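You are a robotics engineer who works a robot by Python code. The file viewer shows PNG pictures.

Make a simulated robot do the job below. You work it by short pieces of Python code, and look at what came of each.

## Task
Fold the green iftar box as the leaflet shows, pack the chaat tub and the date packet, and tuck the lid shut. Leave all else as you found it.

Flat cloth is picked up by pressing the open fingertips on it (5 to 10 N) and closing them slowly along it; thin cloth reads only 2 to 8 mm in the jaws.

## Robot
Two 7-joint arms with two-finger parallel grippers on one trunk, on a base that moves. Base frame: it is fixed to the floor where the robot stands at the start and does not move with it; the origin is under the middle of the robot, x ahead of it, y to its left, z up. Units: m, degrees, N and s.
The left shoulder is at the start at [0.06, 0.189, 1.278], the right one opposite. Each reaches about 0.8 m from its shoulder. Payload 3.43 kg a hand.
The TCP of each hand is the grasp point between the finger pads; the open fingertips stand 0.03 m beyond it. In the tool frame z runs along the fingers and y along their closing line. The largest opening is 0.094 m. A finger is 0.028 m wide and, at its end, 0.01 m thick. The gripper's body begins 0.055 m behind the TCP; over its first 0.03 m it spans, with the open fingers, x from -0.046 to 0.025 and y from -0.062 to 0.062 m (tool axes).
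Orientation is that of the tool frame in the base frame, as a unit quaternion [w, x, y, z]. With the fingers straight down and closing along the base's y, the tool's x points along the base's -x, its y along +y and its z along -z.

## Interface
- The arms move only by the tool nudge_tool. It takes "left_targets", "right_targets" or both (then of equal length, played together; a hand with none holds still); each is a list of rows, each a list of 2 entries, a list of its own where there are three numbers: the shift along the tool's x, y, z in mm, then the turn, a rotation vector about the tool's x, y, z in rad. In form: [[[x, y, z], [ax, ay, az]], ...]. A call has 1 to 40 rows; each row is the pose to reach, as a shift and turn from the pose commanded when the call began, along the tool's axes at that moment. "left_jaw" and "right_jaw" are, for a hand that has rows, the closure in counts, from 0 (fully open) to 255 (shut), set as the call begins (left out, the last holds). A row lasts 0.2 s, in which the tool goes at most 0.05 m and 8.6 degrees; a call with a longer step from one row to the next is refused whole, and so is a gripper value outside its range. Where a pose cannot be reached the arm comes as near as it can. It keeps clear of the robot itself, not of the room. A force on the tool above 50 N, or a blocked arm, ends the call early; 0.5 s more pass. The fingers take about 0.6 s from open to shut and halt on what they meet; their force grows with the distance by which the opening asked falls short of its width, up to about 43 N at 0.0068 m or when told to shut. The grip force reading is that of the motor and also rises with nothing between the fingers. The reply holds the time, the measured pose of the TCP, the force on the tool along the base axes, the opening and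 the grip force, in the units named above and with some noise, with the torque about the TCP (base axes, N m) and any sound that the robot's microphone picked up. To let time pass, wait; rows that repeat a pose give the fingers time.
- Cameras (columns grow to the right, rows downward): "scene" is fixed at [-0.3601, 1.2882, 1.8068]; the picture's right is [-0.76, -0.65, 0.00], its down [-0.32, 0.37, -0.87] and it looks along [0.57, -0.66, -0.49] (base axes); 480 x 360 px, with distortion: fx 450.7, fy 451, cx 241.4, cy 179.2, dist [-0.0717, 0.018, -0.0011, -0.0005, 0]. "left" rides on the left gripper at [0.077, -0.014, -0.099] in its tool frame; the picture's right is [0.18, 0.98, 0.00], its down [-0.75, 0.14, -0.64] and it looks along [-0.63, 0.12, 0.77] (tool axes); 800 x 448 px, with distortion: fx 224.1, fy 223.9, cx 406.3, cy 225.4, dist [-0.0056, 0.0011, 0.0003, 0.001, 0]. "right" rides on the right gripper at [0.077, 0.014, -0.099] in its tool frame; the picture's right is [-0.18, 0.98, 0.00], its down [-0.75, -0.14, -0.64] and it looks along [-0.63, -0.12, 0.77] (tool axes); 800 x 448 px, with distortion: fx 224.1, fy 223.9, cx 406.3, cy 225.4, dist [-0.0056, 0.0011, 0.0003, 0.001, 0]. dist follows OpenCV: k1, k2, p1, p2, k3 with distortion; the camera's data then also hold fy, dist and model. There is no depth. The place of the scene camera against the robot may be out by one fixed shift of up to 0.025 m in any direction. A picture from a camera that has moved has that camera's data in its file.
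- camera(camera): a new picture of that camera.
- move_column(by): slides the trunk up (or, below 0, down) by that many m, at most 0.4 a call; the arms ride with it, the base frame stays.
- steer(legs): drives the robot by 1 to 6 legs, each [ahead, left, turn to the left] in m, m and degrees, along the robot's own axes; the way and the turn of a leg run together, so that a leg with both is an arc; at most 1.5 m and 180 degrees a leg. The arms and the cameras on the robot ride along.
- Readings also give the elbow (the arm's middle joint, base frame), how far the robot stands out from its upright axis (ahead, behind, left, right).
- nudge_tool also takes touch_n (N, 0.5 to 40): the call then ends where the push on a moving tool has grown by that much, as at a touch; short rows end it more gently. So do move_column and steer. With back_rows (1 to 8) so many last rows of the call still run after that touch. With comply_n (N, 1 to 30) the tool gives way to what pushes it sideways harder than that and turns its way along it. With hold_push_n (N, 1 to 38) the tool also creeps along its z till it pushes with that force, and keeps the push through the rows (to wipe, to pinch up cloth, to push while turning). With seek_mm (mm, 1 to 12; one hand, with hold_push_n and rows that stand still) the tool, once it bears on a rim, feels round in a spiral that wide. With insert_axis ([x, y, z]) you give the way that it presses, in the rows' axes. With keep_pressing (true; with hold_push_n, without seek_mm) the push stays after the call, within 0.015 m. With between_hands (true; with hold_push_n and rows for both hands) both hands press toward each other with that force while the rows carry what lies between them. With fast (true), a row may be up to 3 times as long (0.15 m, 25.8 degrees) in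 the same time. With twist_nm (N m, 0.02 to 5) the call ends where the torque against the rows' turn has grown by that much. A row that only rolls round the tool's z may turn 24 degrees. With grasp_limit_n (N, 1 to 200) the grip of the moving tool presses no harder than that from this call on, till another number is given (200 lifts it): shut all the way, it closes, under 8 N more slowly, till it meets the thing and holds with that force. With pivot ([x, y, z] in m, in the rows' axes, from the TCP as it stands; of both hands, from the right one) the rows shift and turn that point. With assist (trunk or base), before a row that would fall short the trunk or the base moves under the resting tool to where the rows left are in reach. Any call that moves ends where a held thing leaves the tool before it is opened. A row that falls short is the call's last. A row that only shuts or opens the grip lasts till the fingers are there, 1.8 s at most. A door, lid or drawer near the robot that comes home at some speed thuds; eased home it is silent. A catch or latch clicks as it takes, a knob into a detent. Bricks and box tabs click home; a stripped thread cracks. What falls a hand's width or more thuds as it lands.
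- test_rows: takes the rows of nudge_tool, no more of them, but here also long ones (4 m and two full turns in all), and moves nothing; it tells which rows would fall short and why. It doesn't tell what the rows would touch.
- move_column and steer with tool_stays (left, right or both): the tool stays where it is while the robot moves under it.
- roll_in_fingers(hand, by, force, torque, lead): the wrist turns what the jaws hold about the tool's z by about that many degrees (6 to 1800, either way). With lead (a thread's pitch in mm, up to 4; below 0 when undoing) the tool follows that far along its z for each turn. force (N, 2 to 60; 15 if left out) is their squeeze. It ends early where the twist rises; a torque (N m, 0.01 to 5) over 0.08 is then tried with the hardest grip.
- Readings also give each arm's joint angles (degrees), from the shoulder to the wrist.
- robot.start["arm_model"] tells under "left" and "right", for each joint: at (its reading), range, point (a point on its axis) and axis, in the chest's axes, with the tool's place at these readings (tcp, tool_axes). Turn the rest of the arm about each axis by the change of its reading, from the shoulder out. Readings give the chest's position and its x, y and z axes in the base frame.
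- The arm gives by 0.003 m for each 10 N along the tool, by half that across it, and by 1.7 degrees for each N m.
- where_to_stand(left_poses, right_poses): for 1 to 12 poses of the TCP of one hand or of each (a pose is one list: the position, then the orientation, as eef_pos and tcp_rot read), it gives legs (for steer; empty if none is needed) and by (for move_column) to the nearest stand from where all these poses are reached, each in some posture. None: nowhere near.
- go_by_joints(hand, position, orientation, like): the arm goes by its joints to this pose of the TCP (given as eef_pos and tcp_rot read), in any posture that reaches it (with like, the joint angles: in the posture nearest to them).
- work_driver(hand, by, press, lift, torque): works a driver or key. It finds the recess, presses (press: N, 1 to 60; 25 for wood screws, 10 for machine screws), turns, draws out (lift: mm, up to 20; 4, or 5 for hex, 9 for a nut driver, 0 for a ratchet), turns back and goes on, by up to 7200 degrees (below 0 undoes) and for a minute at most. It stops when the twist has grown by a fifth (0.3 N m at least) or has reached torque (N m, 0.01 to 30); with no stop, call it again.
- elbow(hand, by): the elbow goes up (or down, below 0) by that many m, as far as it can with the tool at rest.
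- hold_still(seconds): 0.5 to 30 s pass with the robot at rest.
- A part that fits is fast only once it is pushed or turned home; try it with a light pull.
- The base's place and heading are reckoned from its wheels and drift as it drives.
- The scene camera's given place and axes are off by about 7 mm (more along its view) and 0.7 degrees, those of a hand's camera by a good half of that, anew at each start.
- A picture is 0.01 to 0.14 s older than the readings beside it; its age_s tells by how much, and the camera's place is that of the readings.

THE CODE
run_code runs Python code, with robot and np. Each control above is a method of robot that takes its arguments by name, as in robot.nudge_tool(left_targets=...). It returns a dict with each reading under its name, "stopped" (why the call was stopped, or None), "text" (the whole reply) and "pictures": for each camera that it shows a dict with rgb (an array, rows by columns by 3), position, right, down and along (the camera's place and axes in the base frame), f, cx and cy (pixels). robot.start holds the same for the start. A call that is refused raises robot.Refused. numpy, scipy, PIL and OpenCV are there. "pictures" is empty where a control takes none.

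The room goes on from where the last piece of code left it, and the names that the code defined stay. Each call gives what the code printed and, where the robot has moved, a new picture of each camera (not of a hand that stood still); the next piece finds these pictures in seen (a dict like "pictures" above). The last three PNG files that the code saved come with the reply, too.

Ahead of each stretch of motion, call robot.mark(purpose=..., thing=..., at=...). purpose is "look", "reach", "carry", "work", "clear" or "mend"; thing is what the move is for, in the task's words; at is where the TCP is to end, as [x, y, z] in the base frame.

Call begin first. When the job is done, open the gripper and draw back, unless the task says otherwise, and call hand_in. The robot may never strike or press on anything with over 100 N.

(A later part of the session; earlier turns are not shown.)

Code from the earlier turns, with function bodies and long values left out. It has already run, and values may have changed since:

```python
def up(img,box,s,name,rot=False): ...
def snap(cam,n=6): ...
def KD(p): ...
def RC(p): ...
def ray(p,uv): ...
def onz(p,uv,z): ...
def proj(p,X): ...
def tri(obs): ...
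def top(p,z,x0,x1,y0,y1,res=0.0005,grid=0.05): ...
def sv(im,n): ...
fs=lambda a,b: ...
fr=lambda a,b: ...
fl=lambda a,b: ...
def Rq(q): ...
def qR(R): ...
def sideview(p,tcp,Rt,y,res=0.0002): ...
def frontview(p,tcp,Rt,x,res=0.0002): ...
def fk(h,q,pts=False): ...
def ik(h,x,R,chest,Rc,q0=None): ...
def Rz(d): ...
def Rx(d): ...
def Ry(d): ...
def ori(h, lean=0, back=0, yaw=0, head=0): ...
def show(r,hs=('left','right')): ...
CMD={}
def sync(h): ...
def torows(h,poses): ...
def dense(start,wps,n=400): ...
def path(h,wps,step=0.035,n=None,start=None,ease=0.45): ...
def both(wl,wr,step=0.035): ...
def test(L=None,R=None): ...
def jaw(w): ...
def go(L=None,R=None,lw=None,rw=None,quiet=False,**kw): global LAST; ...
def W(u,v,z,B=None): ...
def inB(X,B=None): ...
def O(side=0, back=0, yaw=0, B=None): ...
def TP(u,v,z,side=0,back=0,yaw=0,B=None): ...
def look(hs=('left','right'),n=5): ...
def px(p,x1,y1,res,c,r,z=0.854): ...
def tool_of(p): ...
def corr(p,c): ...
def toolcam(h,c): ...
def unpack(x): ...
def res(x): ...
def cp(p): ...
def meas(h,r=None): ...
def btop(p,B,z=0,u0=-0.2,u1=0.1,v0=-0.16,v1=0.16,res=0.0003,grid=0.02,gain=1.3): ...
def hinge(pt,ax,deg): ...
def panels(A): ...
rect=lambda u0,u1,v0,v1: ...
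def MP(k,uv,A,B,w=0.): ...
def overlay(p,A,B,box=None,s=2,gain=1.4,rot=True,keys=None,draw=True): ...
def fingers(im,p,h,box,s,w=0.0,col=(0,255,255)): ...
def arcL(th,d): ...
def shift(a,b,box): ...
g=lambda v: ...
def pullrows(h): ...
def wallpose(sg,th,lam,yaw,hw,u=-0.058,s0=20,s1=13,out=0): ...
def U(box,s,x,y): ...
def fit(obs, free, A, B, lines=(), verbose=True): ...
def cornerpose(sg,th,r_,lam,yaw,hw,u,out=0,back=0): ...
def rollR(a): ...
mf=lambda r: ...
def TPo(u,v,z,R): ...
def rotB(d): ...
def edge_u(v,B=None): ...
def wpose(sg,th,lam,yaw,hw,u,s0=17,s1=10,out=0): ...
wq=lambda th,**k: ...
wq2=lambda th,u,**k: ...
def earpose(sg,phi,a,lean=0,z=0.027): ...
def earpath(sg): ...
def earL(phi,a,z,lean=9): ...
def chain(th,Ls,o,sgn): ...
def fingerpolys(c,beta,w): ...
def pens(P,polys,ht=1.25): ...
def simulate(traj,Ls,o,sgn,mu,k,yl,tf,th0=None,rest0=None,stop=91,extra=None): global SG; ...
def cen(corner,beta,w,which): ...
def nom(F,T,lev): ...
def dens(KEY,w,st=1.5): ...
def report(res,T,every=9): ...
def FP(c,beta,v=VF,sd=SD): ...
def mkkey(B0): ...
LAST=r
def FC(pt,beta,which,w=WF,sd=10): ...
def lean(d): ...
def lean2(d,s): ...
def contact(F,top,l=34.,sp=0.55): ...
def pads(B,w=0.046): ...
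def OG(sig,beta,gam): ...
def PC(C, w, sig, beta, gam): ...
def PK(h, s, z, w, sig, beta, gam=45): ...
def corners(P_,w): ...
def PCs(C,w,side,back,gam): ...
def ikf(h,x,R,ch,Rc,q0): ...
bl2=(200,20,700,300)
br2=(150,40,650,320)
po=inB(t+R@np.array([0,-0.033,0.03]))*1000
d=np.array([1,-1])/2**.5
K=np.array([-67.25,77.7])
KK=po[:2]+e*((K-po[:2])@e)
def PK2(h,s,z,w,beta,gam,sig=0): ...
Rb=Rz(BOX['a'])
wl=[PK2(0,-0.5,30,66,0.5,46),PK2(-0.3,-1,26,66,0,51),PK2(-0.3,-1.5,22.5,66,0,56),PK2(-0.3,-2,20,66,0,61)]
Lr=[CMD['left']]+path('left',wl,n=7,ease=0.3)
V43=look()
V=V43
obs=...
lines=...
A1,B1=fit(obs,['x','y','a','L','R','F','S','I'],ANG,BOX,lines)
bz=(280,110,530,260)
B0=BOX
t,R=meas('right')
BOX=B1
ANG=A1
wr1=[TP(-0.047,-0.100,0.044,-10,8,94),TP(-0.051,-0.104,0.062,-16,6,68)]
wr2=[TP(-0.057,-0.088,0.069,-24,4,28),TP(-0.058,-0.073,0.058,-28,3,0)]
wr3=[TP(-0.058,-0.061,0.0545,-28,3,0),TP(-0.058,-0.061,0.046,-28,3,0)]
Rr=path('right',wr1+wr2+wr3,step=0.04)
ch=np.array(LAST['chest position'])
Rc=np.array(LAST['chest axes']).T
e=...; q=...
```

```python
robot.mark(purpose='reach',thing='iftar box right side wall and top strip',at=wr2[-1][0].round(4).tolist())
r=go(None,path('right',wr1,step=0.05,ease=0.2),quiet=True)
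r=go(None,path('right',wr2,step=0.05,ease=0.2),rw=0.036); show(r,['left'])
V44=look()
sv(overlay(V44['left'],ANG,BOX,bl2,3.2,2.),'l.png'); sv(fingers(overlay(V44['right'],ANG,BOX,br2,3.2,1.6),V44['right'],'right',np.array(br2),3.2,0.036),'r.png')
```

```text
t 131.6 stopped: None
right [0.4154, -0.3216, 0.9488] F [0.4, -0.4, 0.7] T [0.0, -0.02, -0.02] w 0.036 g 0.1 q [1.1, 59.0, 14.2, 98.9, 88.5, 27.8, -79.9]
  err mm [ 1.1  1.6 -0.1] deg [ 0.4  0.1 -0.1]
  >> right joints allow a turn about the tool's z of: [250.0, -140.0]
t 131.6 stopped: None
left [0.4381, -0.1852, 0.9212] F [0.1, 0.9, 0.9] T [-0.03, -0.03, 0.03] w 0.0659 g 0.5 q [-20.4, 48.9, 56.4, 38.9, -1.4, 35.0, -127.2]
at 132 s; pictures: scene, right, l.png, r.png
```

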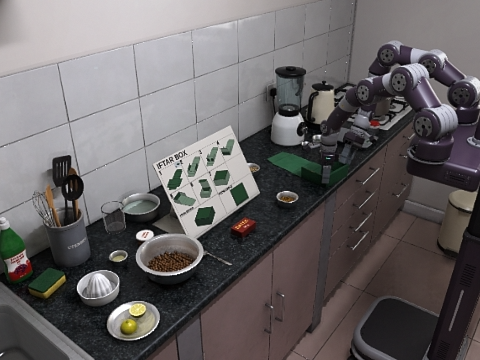

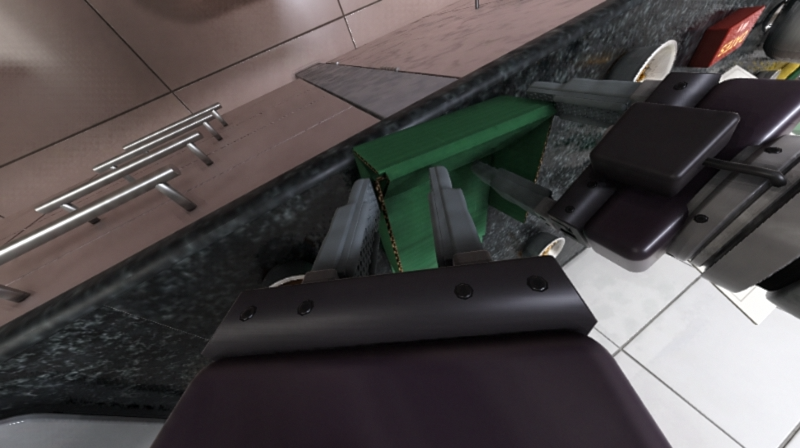

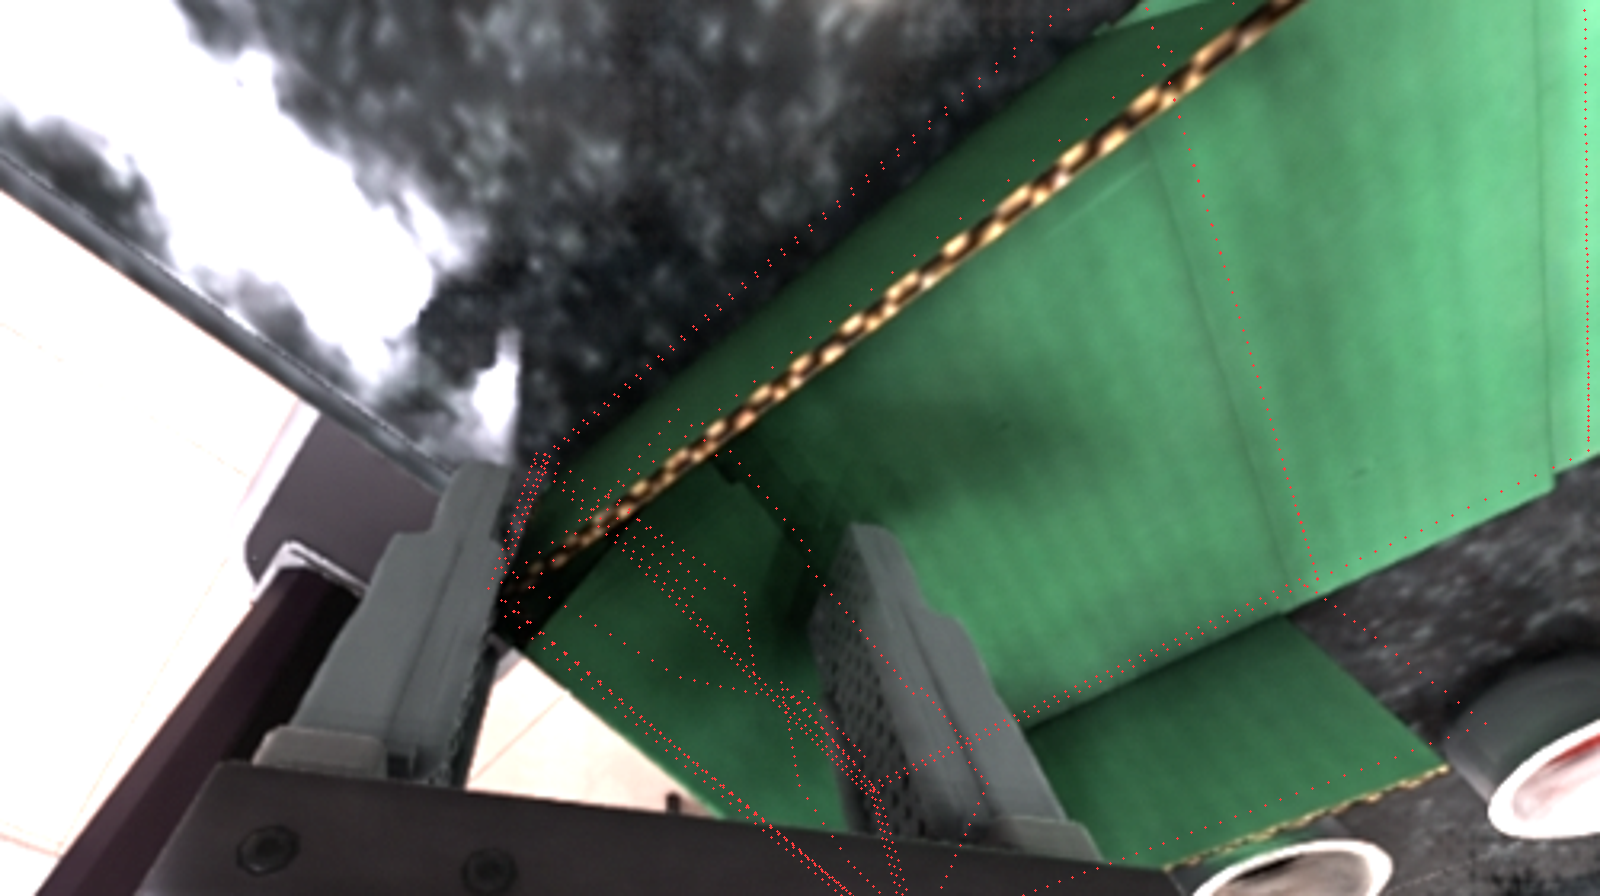

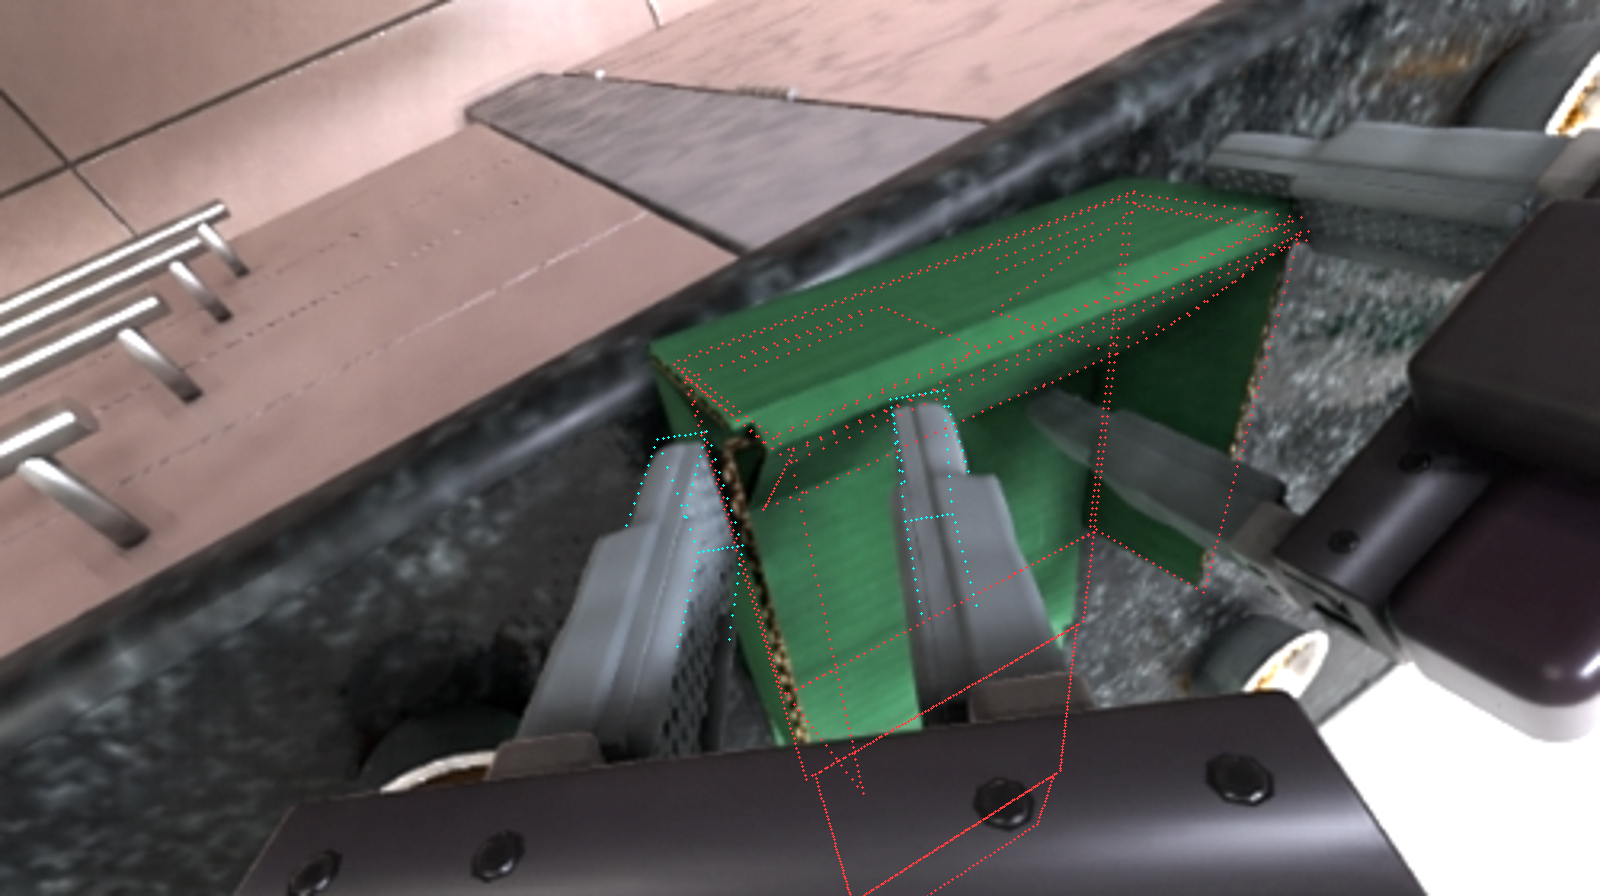

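```python
V=V44
obs=[(V['left'],'I',(-180.3,59,-2.5),U(bl2,3.2,730,482)),(V['left'],'I',(-127.5,73.7,-2.5),U(bl2,3.2,527,648)),
     (V['left'],'R',(64.3,-132,-1.25),U(bl2,3.2,1449,768)),(V['left'],'B',(122.5,-76.7,0),U(bl2,3.2,1555,488)),(V['left'],'base',(64.3,-75.25,0),U(bl2,3.2,1282,614)),
     (V['right'],'F',(-66,-77.7,-2.5),U(br2,3.2,651,349)),(V['right'],'F',(-120.5,-77.7,-2.5),U(br2,3.2,738,426)),(V['right'],'I',(-127.5,-73.7,-2.5),U(br2,3.2,772,449)),
     (V['right'],'R',(-63,-132,-1.25),U(br2,3.2,727,446)),(V['right'],'L',(64.3,132,-1.25),U(br2,3.2,1204,586)),(V['right'],'F',(-66,77.7,-2.5),U(br2,3.2,1133,178)),(V['right'],'I',(-127.5,73.7,-2.5),U(br2,3.2,1298,229))]
lines=[(V['left'],'L',(-63,132,-1.25),(64.3,132,-1.25),U(bl2,3.2,1292,3)),(V['left'],'L',(-63,132,-1.25),(64.3,132,-1.25),U(bl2,3.2,610,520)),
       (V['right'],'R',(-63,-132,-1.25),(64.3,-132,-1.25),U(br2,3.2,803,738)),
       (V['left'],'I',(-127.5,73.7,-2.5),(-127.5,-73.7,-2.5),U(bl2,3.2,722,815))]
A1,B1=fit(obs,['x','y','a','z','L','R','F','S','I'],ANG,BOX,lines)
sv(overlay(V['left'],A1,B1,bl2,3.2,2.),'l.png')
sv(overlay(V['right'],A1,B1,(330,70,580,280),6,1.6),'r.png')
B0=BOX; BOX=B1; print(corners(meas('left'),66)); t,R=meas('right'); print([(inB(t+R@np.array([x,y,0.03]))*1000).round(1).tolist() for y in (0.018,-0.018) for x in (0.013,-0.013)]); print(edge_u(-0.078),edge_u(0.078)); BOX=B0
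```

```text
{'x': 475.3, 'y': -247.0, 'a': -6.0, 'z': 864.8, 'L': 86.5, 'R': 86.1, 'F': 91.6, 'S': 9.4, 'I': 123.9} res [ 0.   0.5 -2.3 -0.6  1.8  0.6  0.1 -0.  -0.  -1.6 -2.  -3.3 -1.4  0.1
  0.3  0.3 -0.2 -0.2 -2.5  0.9 -3.  -1.   2.   1.2 -0.1  0.7  0.5  0.1]
{'in-': [-28.5, 24.7, 27.2], 'in+': [-11.9, 39.1, 27.5], 'out-': [-71.6, 74.7, 27.1], 'out+': [-54.9, 89.1, 27.5]}
[[-64.9, -50.3, 66.1], [-38.9, -50.0, 67.4], [-63.7, -82.0, 49.0], [-37.7, -81.7, 50.3]]
-0.06424252055573915 -0.090351153696154
at 132 s; pictures: l.png, r.png
```

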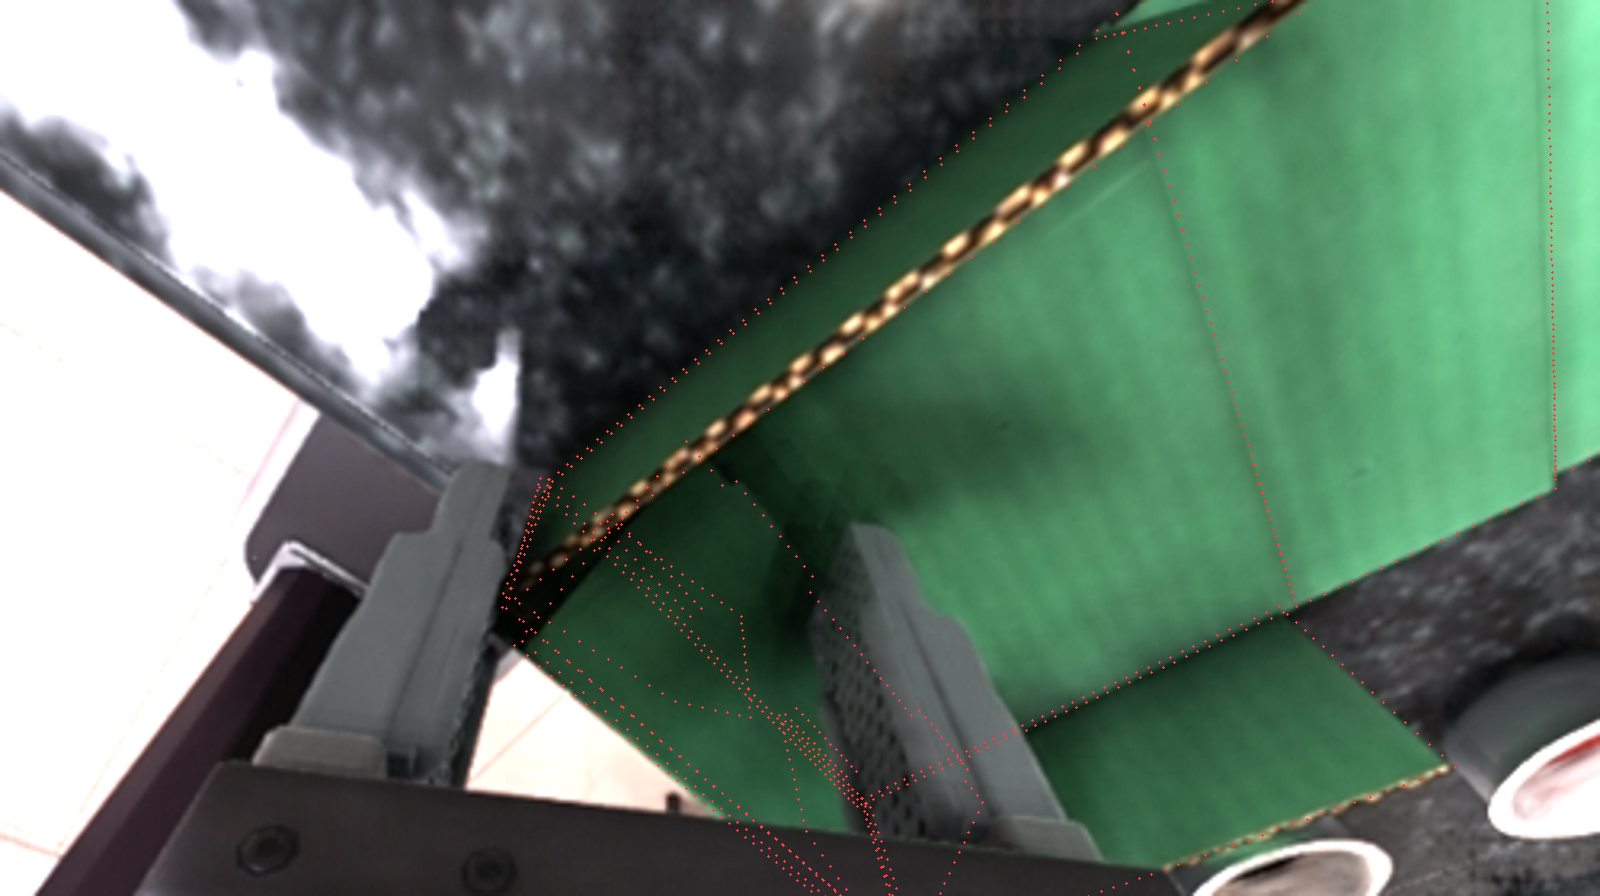

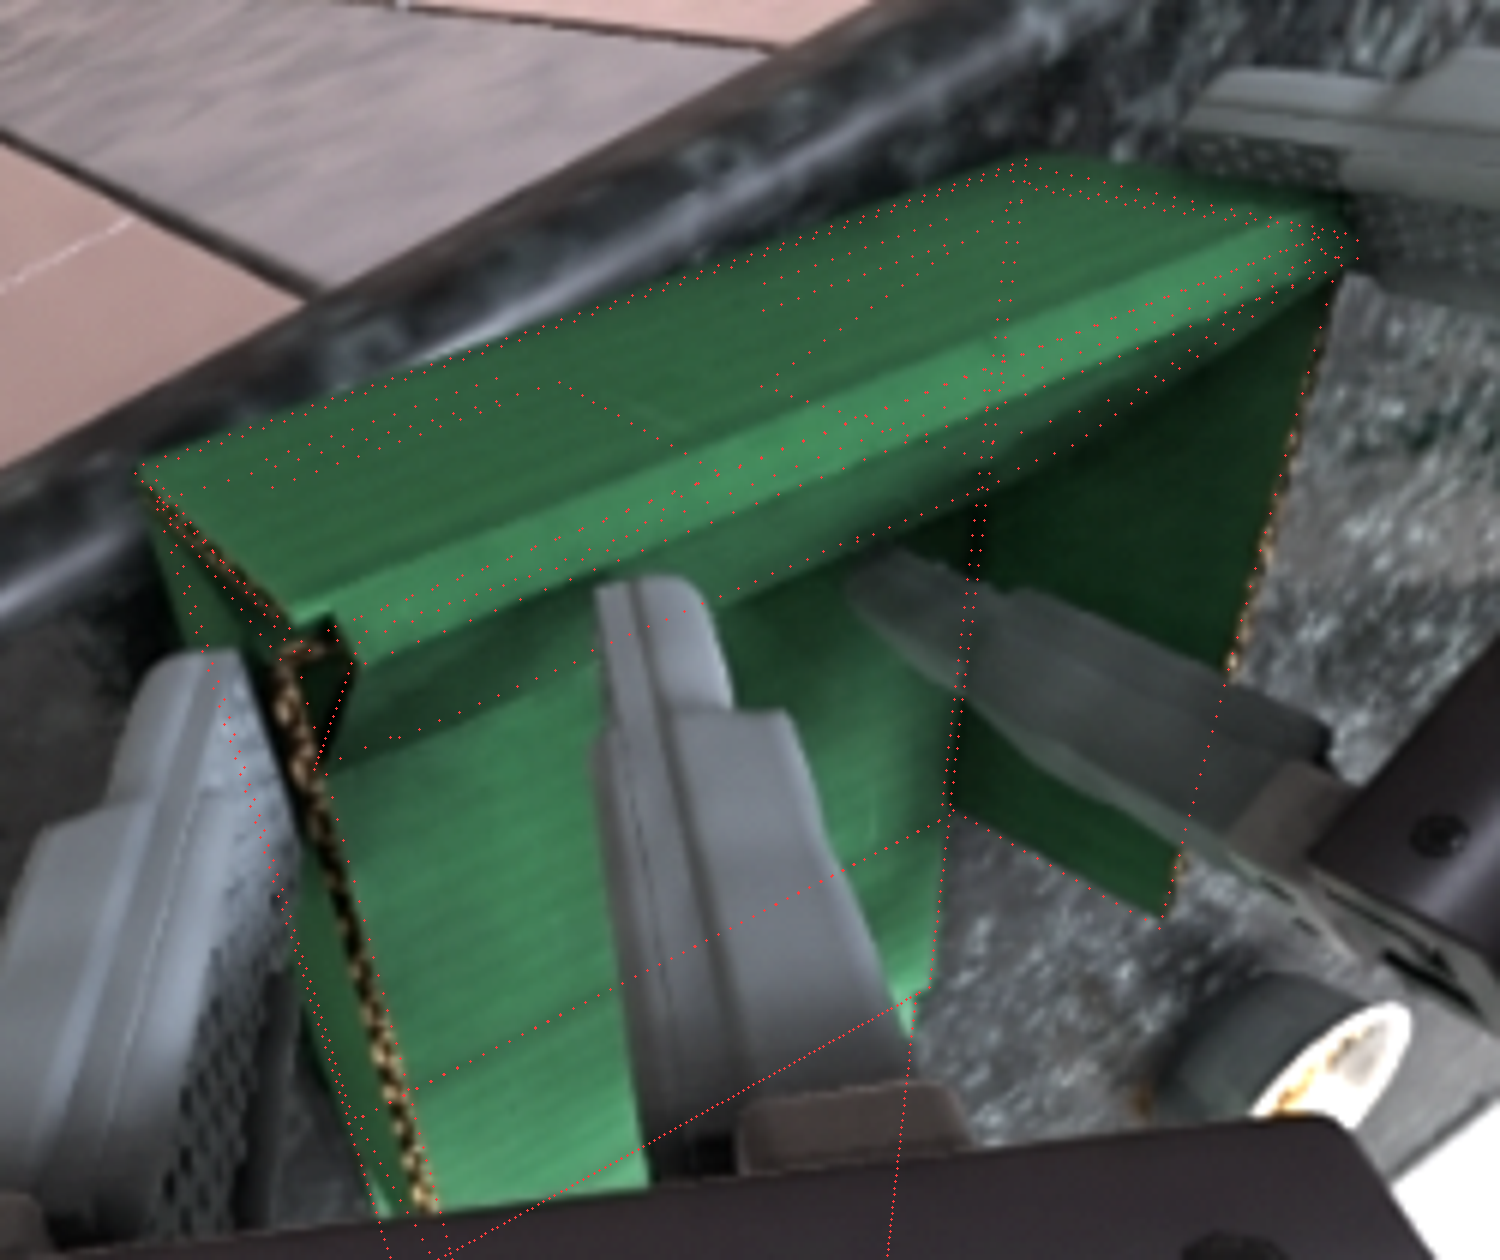

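```python
BOX=B1; ANG=A1
P=snap('right',10); P['hand']='right'
b1=(360,155,420,205); b2=(525,90,585,140)
sv(np.hstack([overlay(P,ANG,BOX,b1,14,2.2,draw=False),overlay(P,ANG,BOX,b2,14,2.2,draw=False)]),'r.png')
P2=snap('left',10); P2['hand']='left'
sv(overlay(P2,ANG,BOX,(340,170,410,240),14,6.,draw=False),'l.png')
q=cp(P)
for S in (10,30,50):
    A=dict(ANG); A['S']=S; A['I']=133-S
    print(S,((proj(q,MP('S',[(-120.5,-73.7),(-127.5,-73.7)],A,BOX,-2.5))+0.5-b1[:2])*14).round(),((proj(q,MP('S',[(-120.5,73.7),(-127.5,73.7)],A,BOX,-2.5))+0.5-b2[:2])*14+[840,0]).round())
```

```text
10 [[355. 227.]
 [428. 314.]] [[1192.  233.]
 [1298.  280.]]
30 [[360. 233.]
 [434. 359.]] [[1198.  237.]
 [1277.  325.]]
50 [[364. 242.]
 [430. 389.]] [[1202.  244.]
 [1245.  360.]]
at 132 s; pictures: r.png, l.png
```

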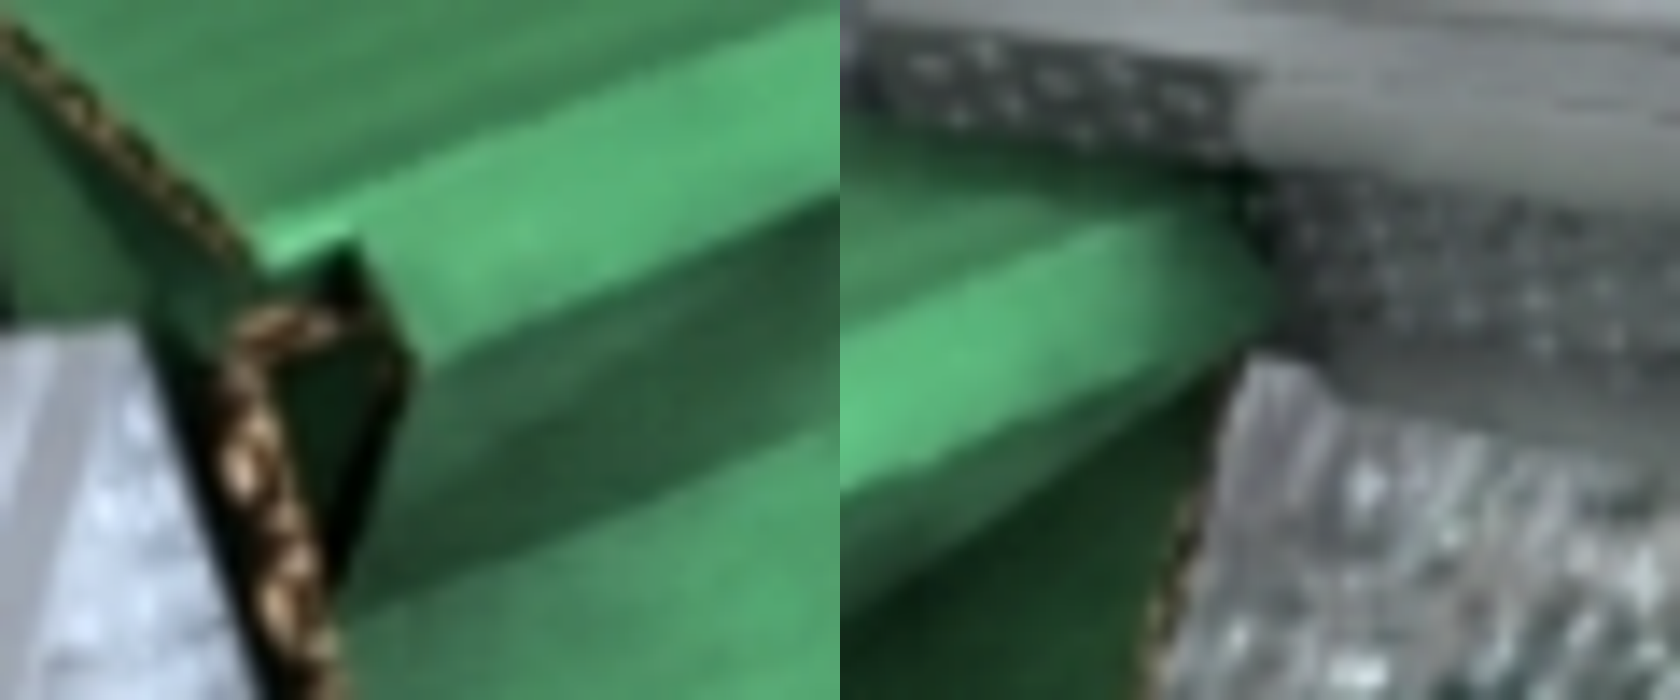

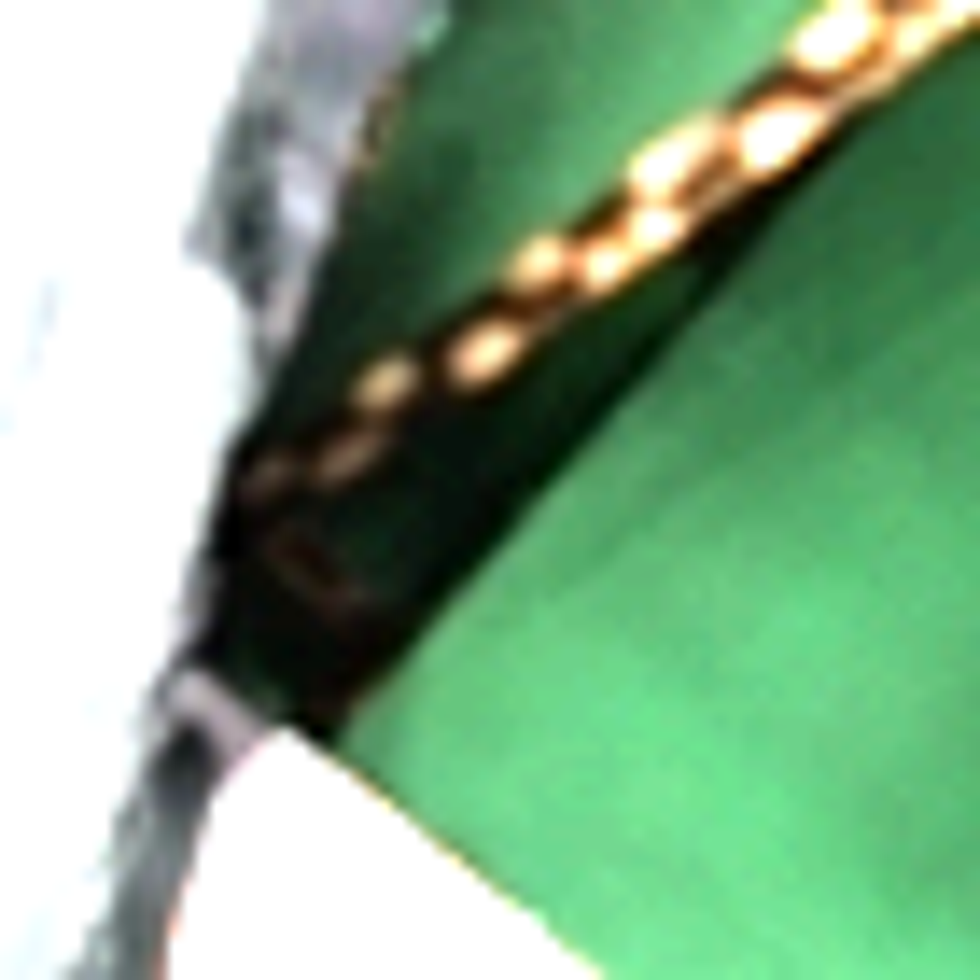

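```python
ANG['S']=35.; ANG['I']=98.
sync('right'); sync('left')
def PR(u,vo,zi,w=36,side=-28,back=3,B=None):
    # right hand: outer pad's tip at v=vo, inner fingertip at height zi (mm)
    s=np.radians(-side); return TP(u/1000,(vo+w/2*np.cos(s))/1000,(zi-w/2*np.sin(s))/1000,side,back,0,B)
Rr=path('right',[PR(-57,-81,63.5),PR(-57,-75.8,62.5)],n=3,ease=0.3)
robot.mark(purpose='work',thing='iftar box side walls and inner wall',at=Rr[-1][0].round(4).tolist())
r=go(None,Rr); show(r,['left'])
def rpads(w=36):
    t,R=meas('right'); print('R',[(inB(t+R@np.array([x,y*w/2000,0.03]))*1000).round(1).tolist() for y in (1,-1) for x in (0.013,-0.013)])
rpads()
V45=look()
sv(overlay(V45['left'],ANG,BOX,bl2,3.2,2.),'l.png'); bR=(330,70,580,280)
sv(overlay(V45['right'],ANG,BOX,bR,5,1.6),'r.png')
```

```text
t 132.6 stopped: None
right [0.4088, -0.3164, 0.9439] F [-1.8, -2.5, -0.3] T [-0.08, 0.02, 0.04] w 0.036 g 1.0 q [-0.1, 58.1, 16.3, 98.9, 93.2, 26.9, -83.2]
  err mm [-0.6 -1.9  2.1] deg [-0.2 -0.4  0.1]
  >> right joints allow a turn about the tool's z of: [260.0, -140.0]
t 132.6 stopped: None
left [0.4381, -0.185, 0.9211] F [0.1, 2.2, 1.6] T [-0.04, -0.06, 0.06] w 0.066 g 0.7 q [-20.4, 49.0, 56.4, 38.9, -1.4, 35.0, -127.3]
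R [[-70.7, -46.1, 63.7], [-44.8, -46.0, 65.2], [-69.7, -77.9, 46.9], [-43.7, -77.9, 48.5]]
at 133 s; pictures: scene, right, l.png, r.png
```

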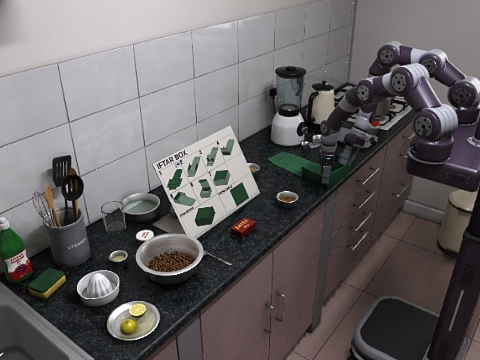

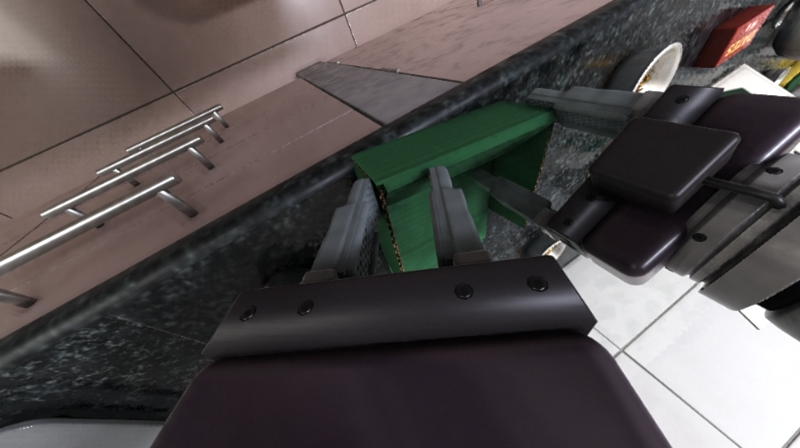

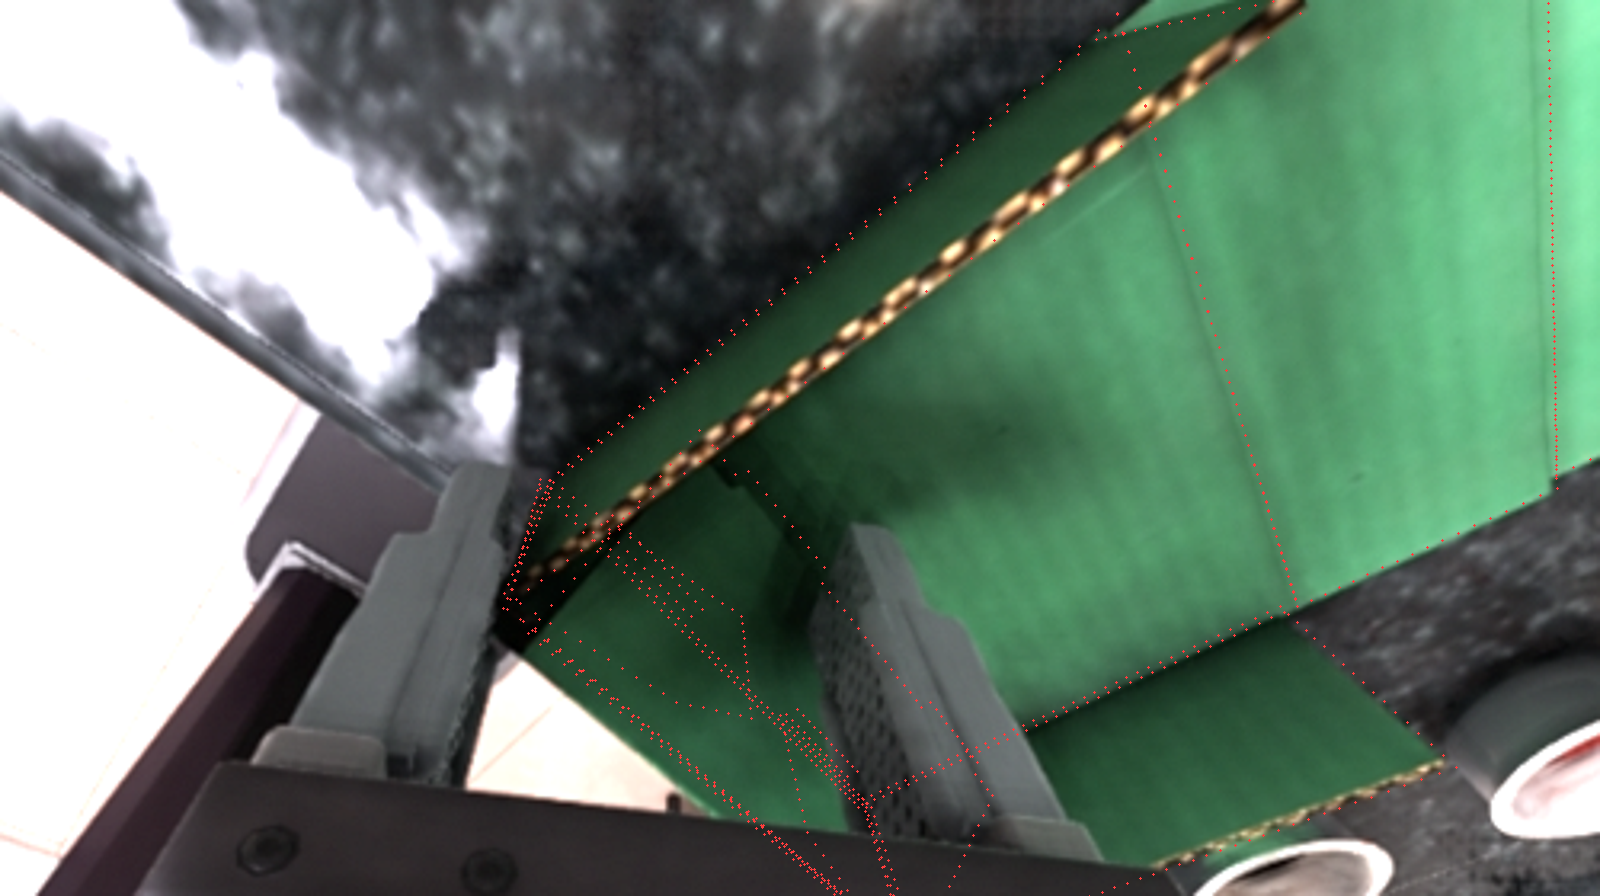

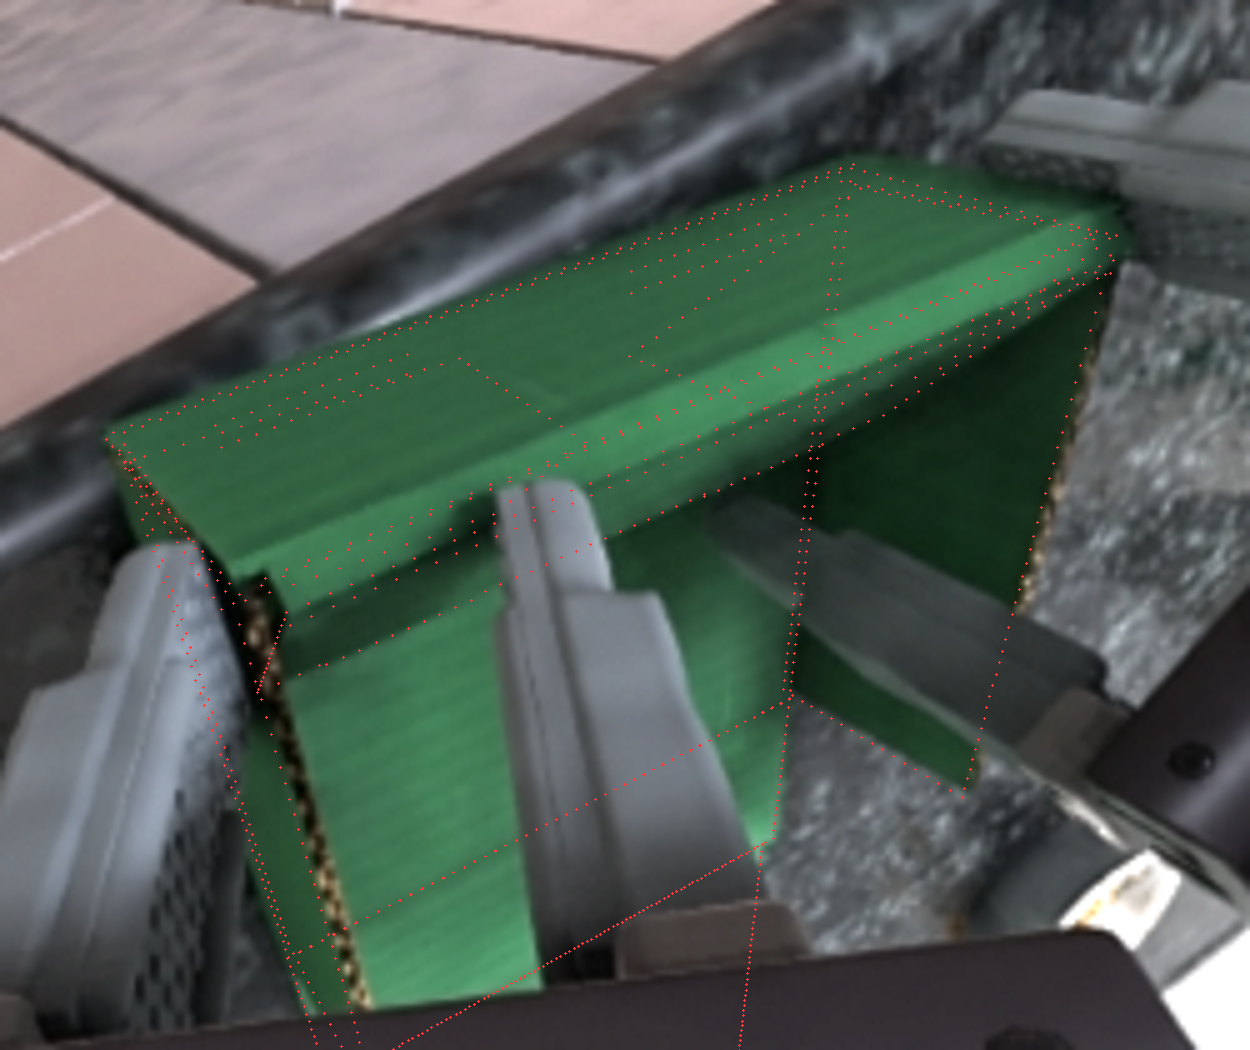

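```python
Bo=dict(BOX); Kw=W(-0.06725,0.0777,0,Bo); dA=7.
Bn=dict(Bo); Bn['a']=Bo['a']+dA; shift=Rz(Bo['a'])@np.array([0.007,0,0])
Bn['c']=(Kw+shift-Rz(Bn['a'])@np.array([-0.06725,0.0777,0]))[:2]
def carry(P_,Ba,Bb):
    t,R=P_; return W(*inB(t,Ba),Bb),Rz(Bb['a']-Ba['a'])@R
t,R=CMD['right']; P1=(t+Rz(Bo['a'])@np.array([0,0.0012,-0.001]),R); P2=carry((t+Rz(Bo['a'])@np.array([0,0.0012,-0.003]),R),Bo,Bn)
Rr=[P1]+path('right',[P2],n=4,start=P1,ease=0.3)
t,R=CMD['left']; Lr=[CMD['left']]+path('left',[(t+shift+np.array([0,0,-0.005]),R)],n=4,ease=0.3)
robot.mark(purpose='work',thing='iftar box side walls and inner wall',at=Lr[-1][0].round(4).tolist())
r=go(Lr,Rr); BOX=Bn; rpads(); print(corners(meas('left'),66))
V46=look()
sv(overlay(V46['left'],ANG,BOX,bl2,3.2,2.),'l.png')
sv(overlay(V46['right'],ANG,BOX,bR,5,1.6),'r.png')
```

```text
t 134.1 stopped: None
left [0.4458, -0.1858, 0.917] F [0.4, 1.1, 1.9] T [0.03, -0.04, 0.06] w 0.0661 g 1.8 q [-20.2, 51.5, 54.5, 37.3, -1.4, 36.0, -127.3]
right [0.4353, -0.3145, 0.9418] F [-2.7, -1.5, 0.3] T [-0.07, 0.1, -0.01] w 0.036 g 0.5 q [0.1, 64.6, 8.3, 93.9, 73.2, 28.8, -68.6]
  err mm [ 1.2 -0.1  1.1] deg [ 0.1 -0.1 -0.1]
  err mm [ 1.2 -1.1  0.9] deg [-0.3  0.  -0.1]
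  >> left joints allow a turn about the tool's z of: [40.0, -300.0]
  >> right joints allow a turn about the tool's z of: [240.0, -130.0]
R [[-69.2, -44.1, 59.6], [-43.2, -44.1, 61.0], [-68.4, -75.9, 42.9], [-42.4, -76.0, 44.2]]
{'in-': [-34.1, 20.3, 23.2], 'in+': [-15.8, 32.5, 23.6], 'out-': [-70.7, 75.2, 23.2], 'out+': [-52.4, 87.4, 23.6]}
at 134 s; pictures: scene, right, left, l.png, r.png
```

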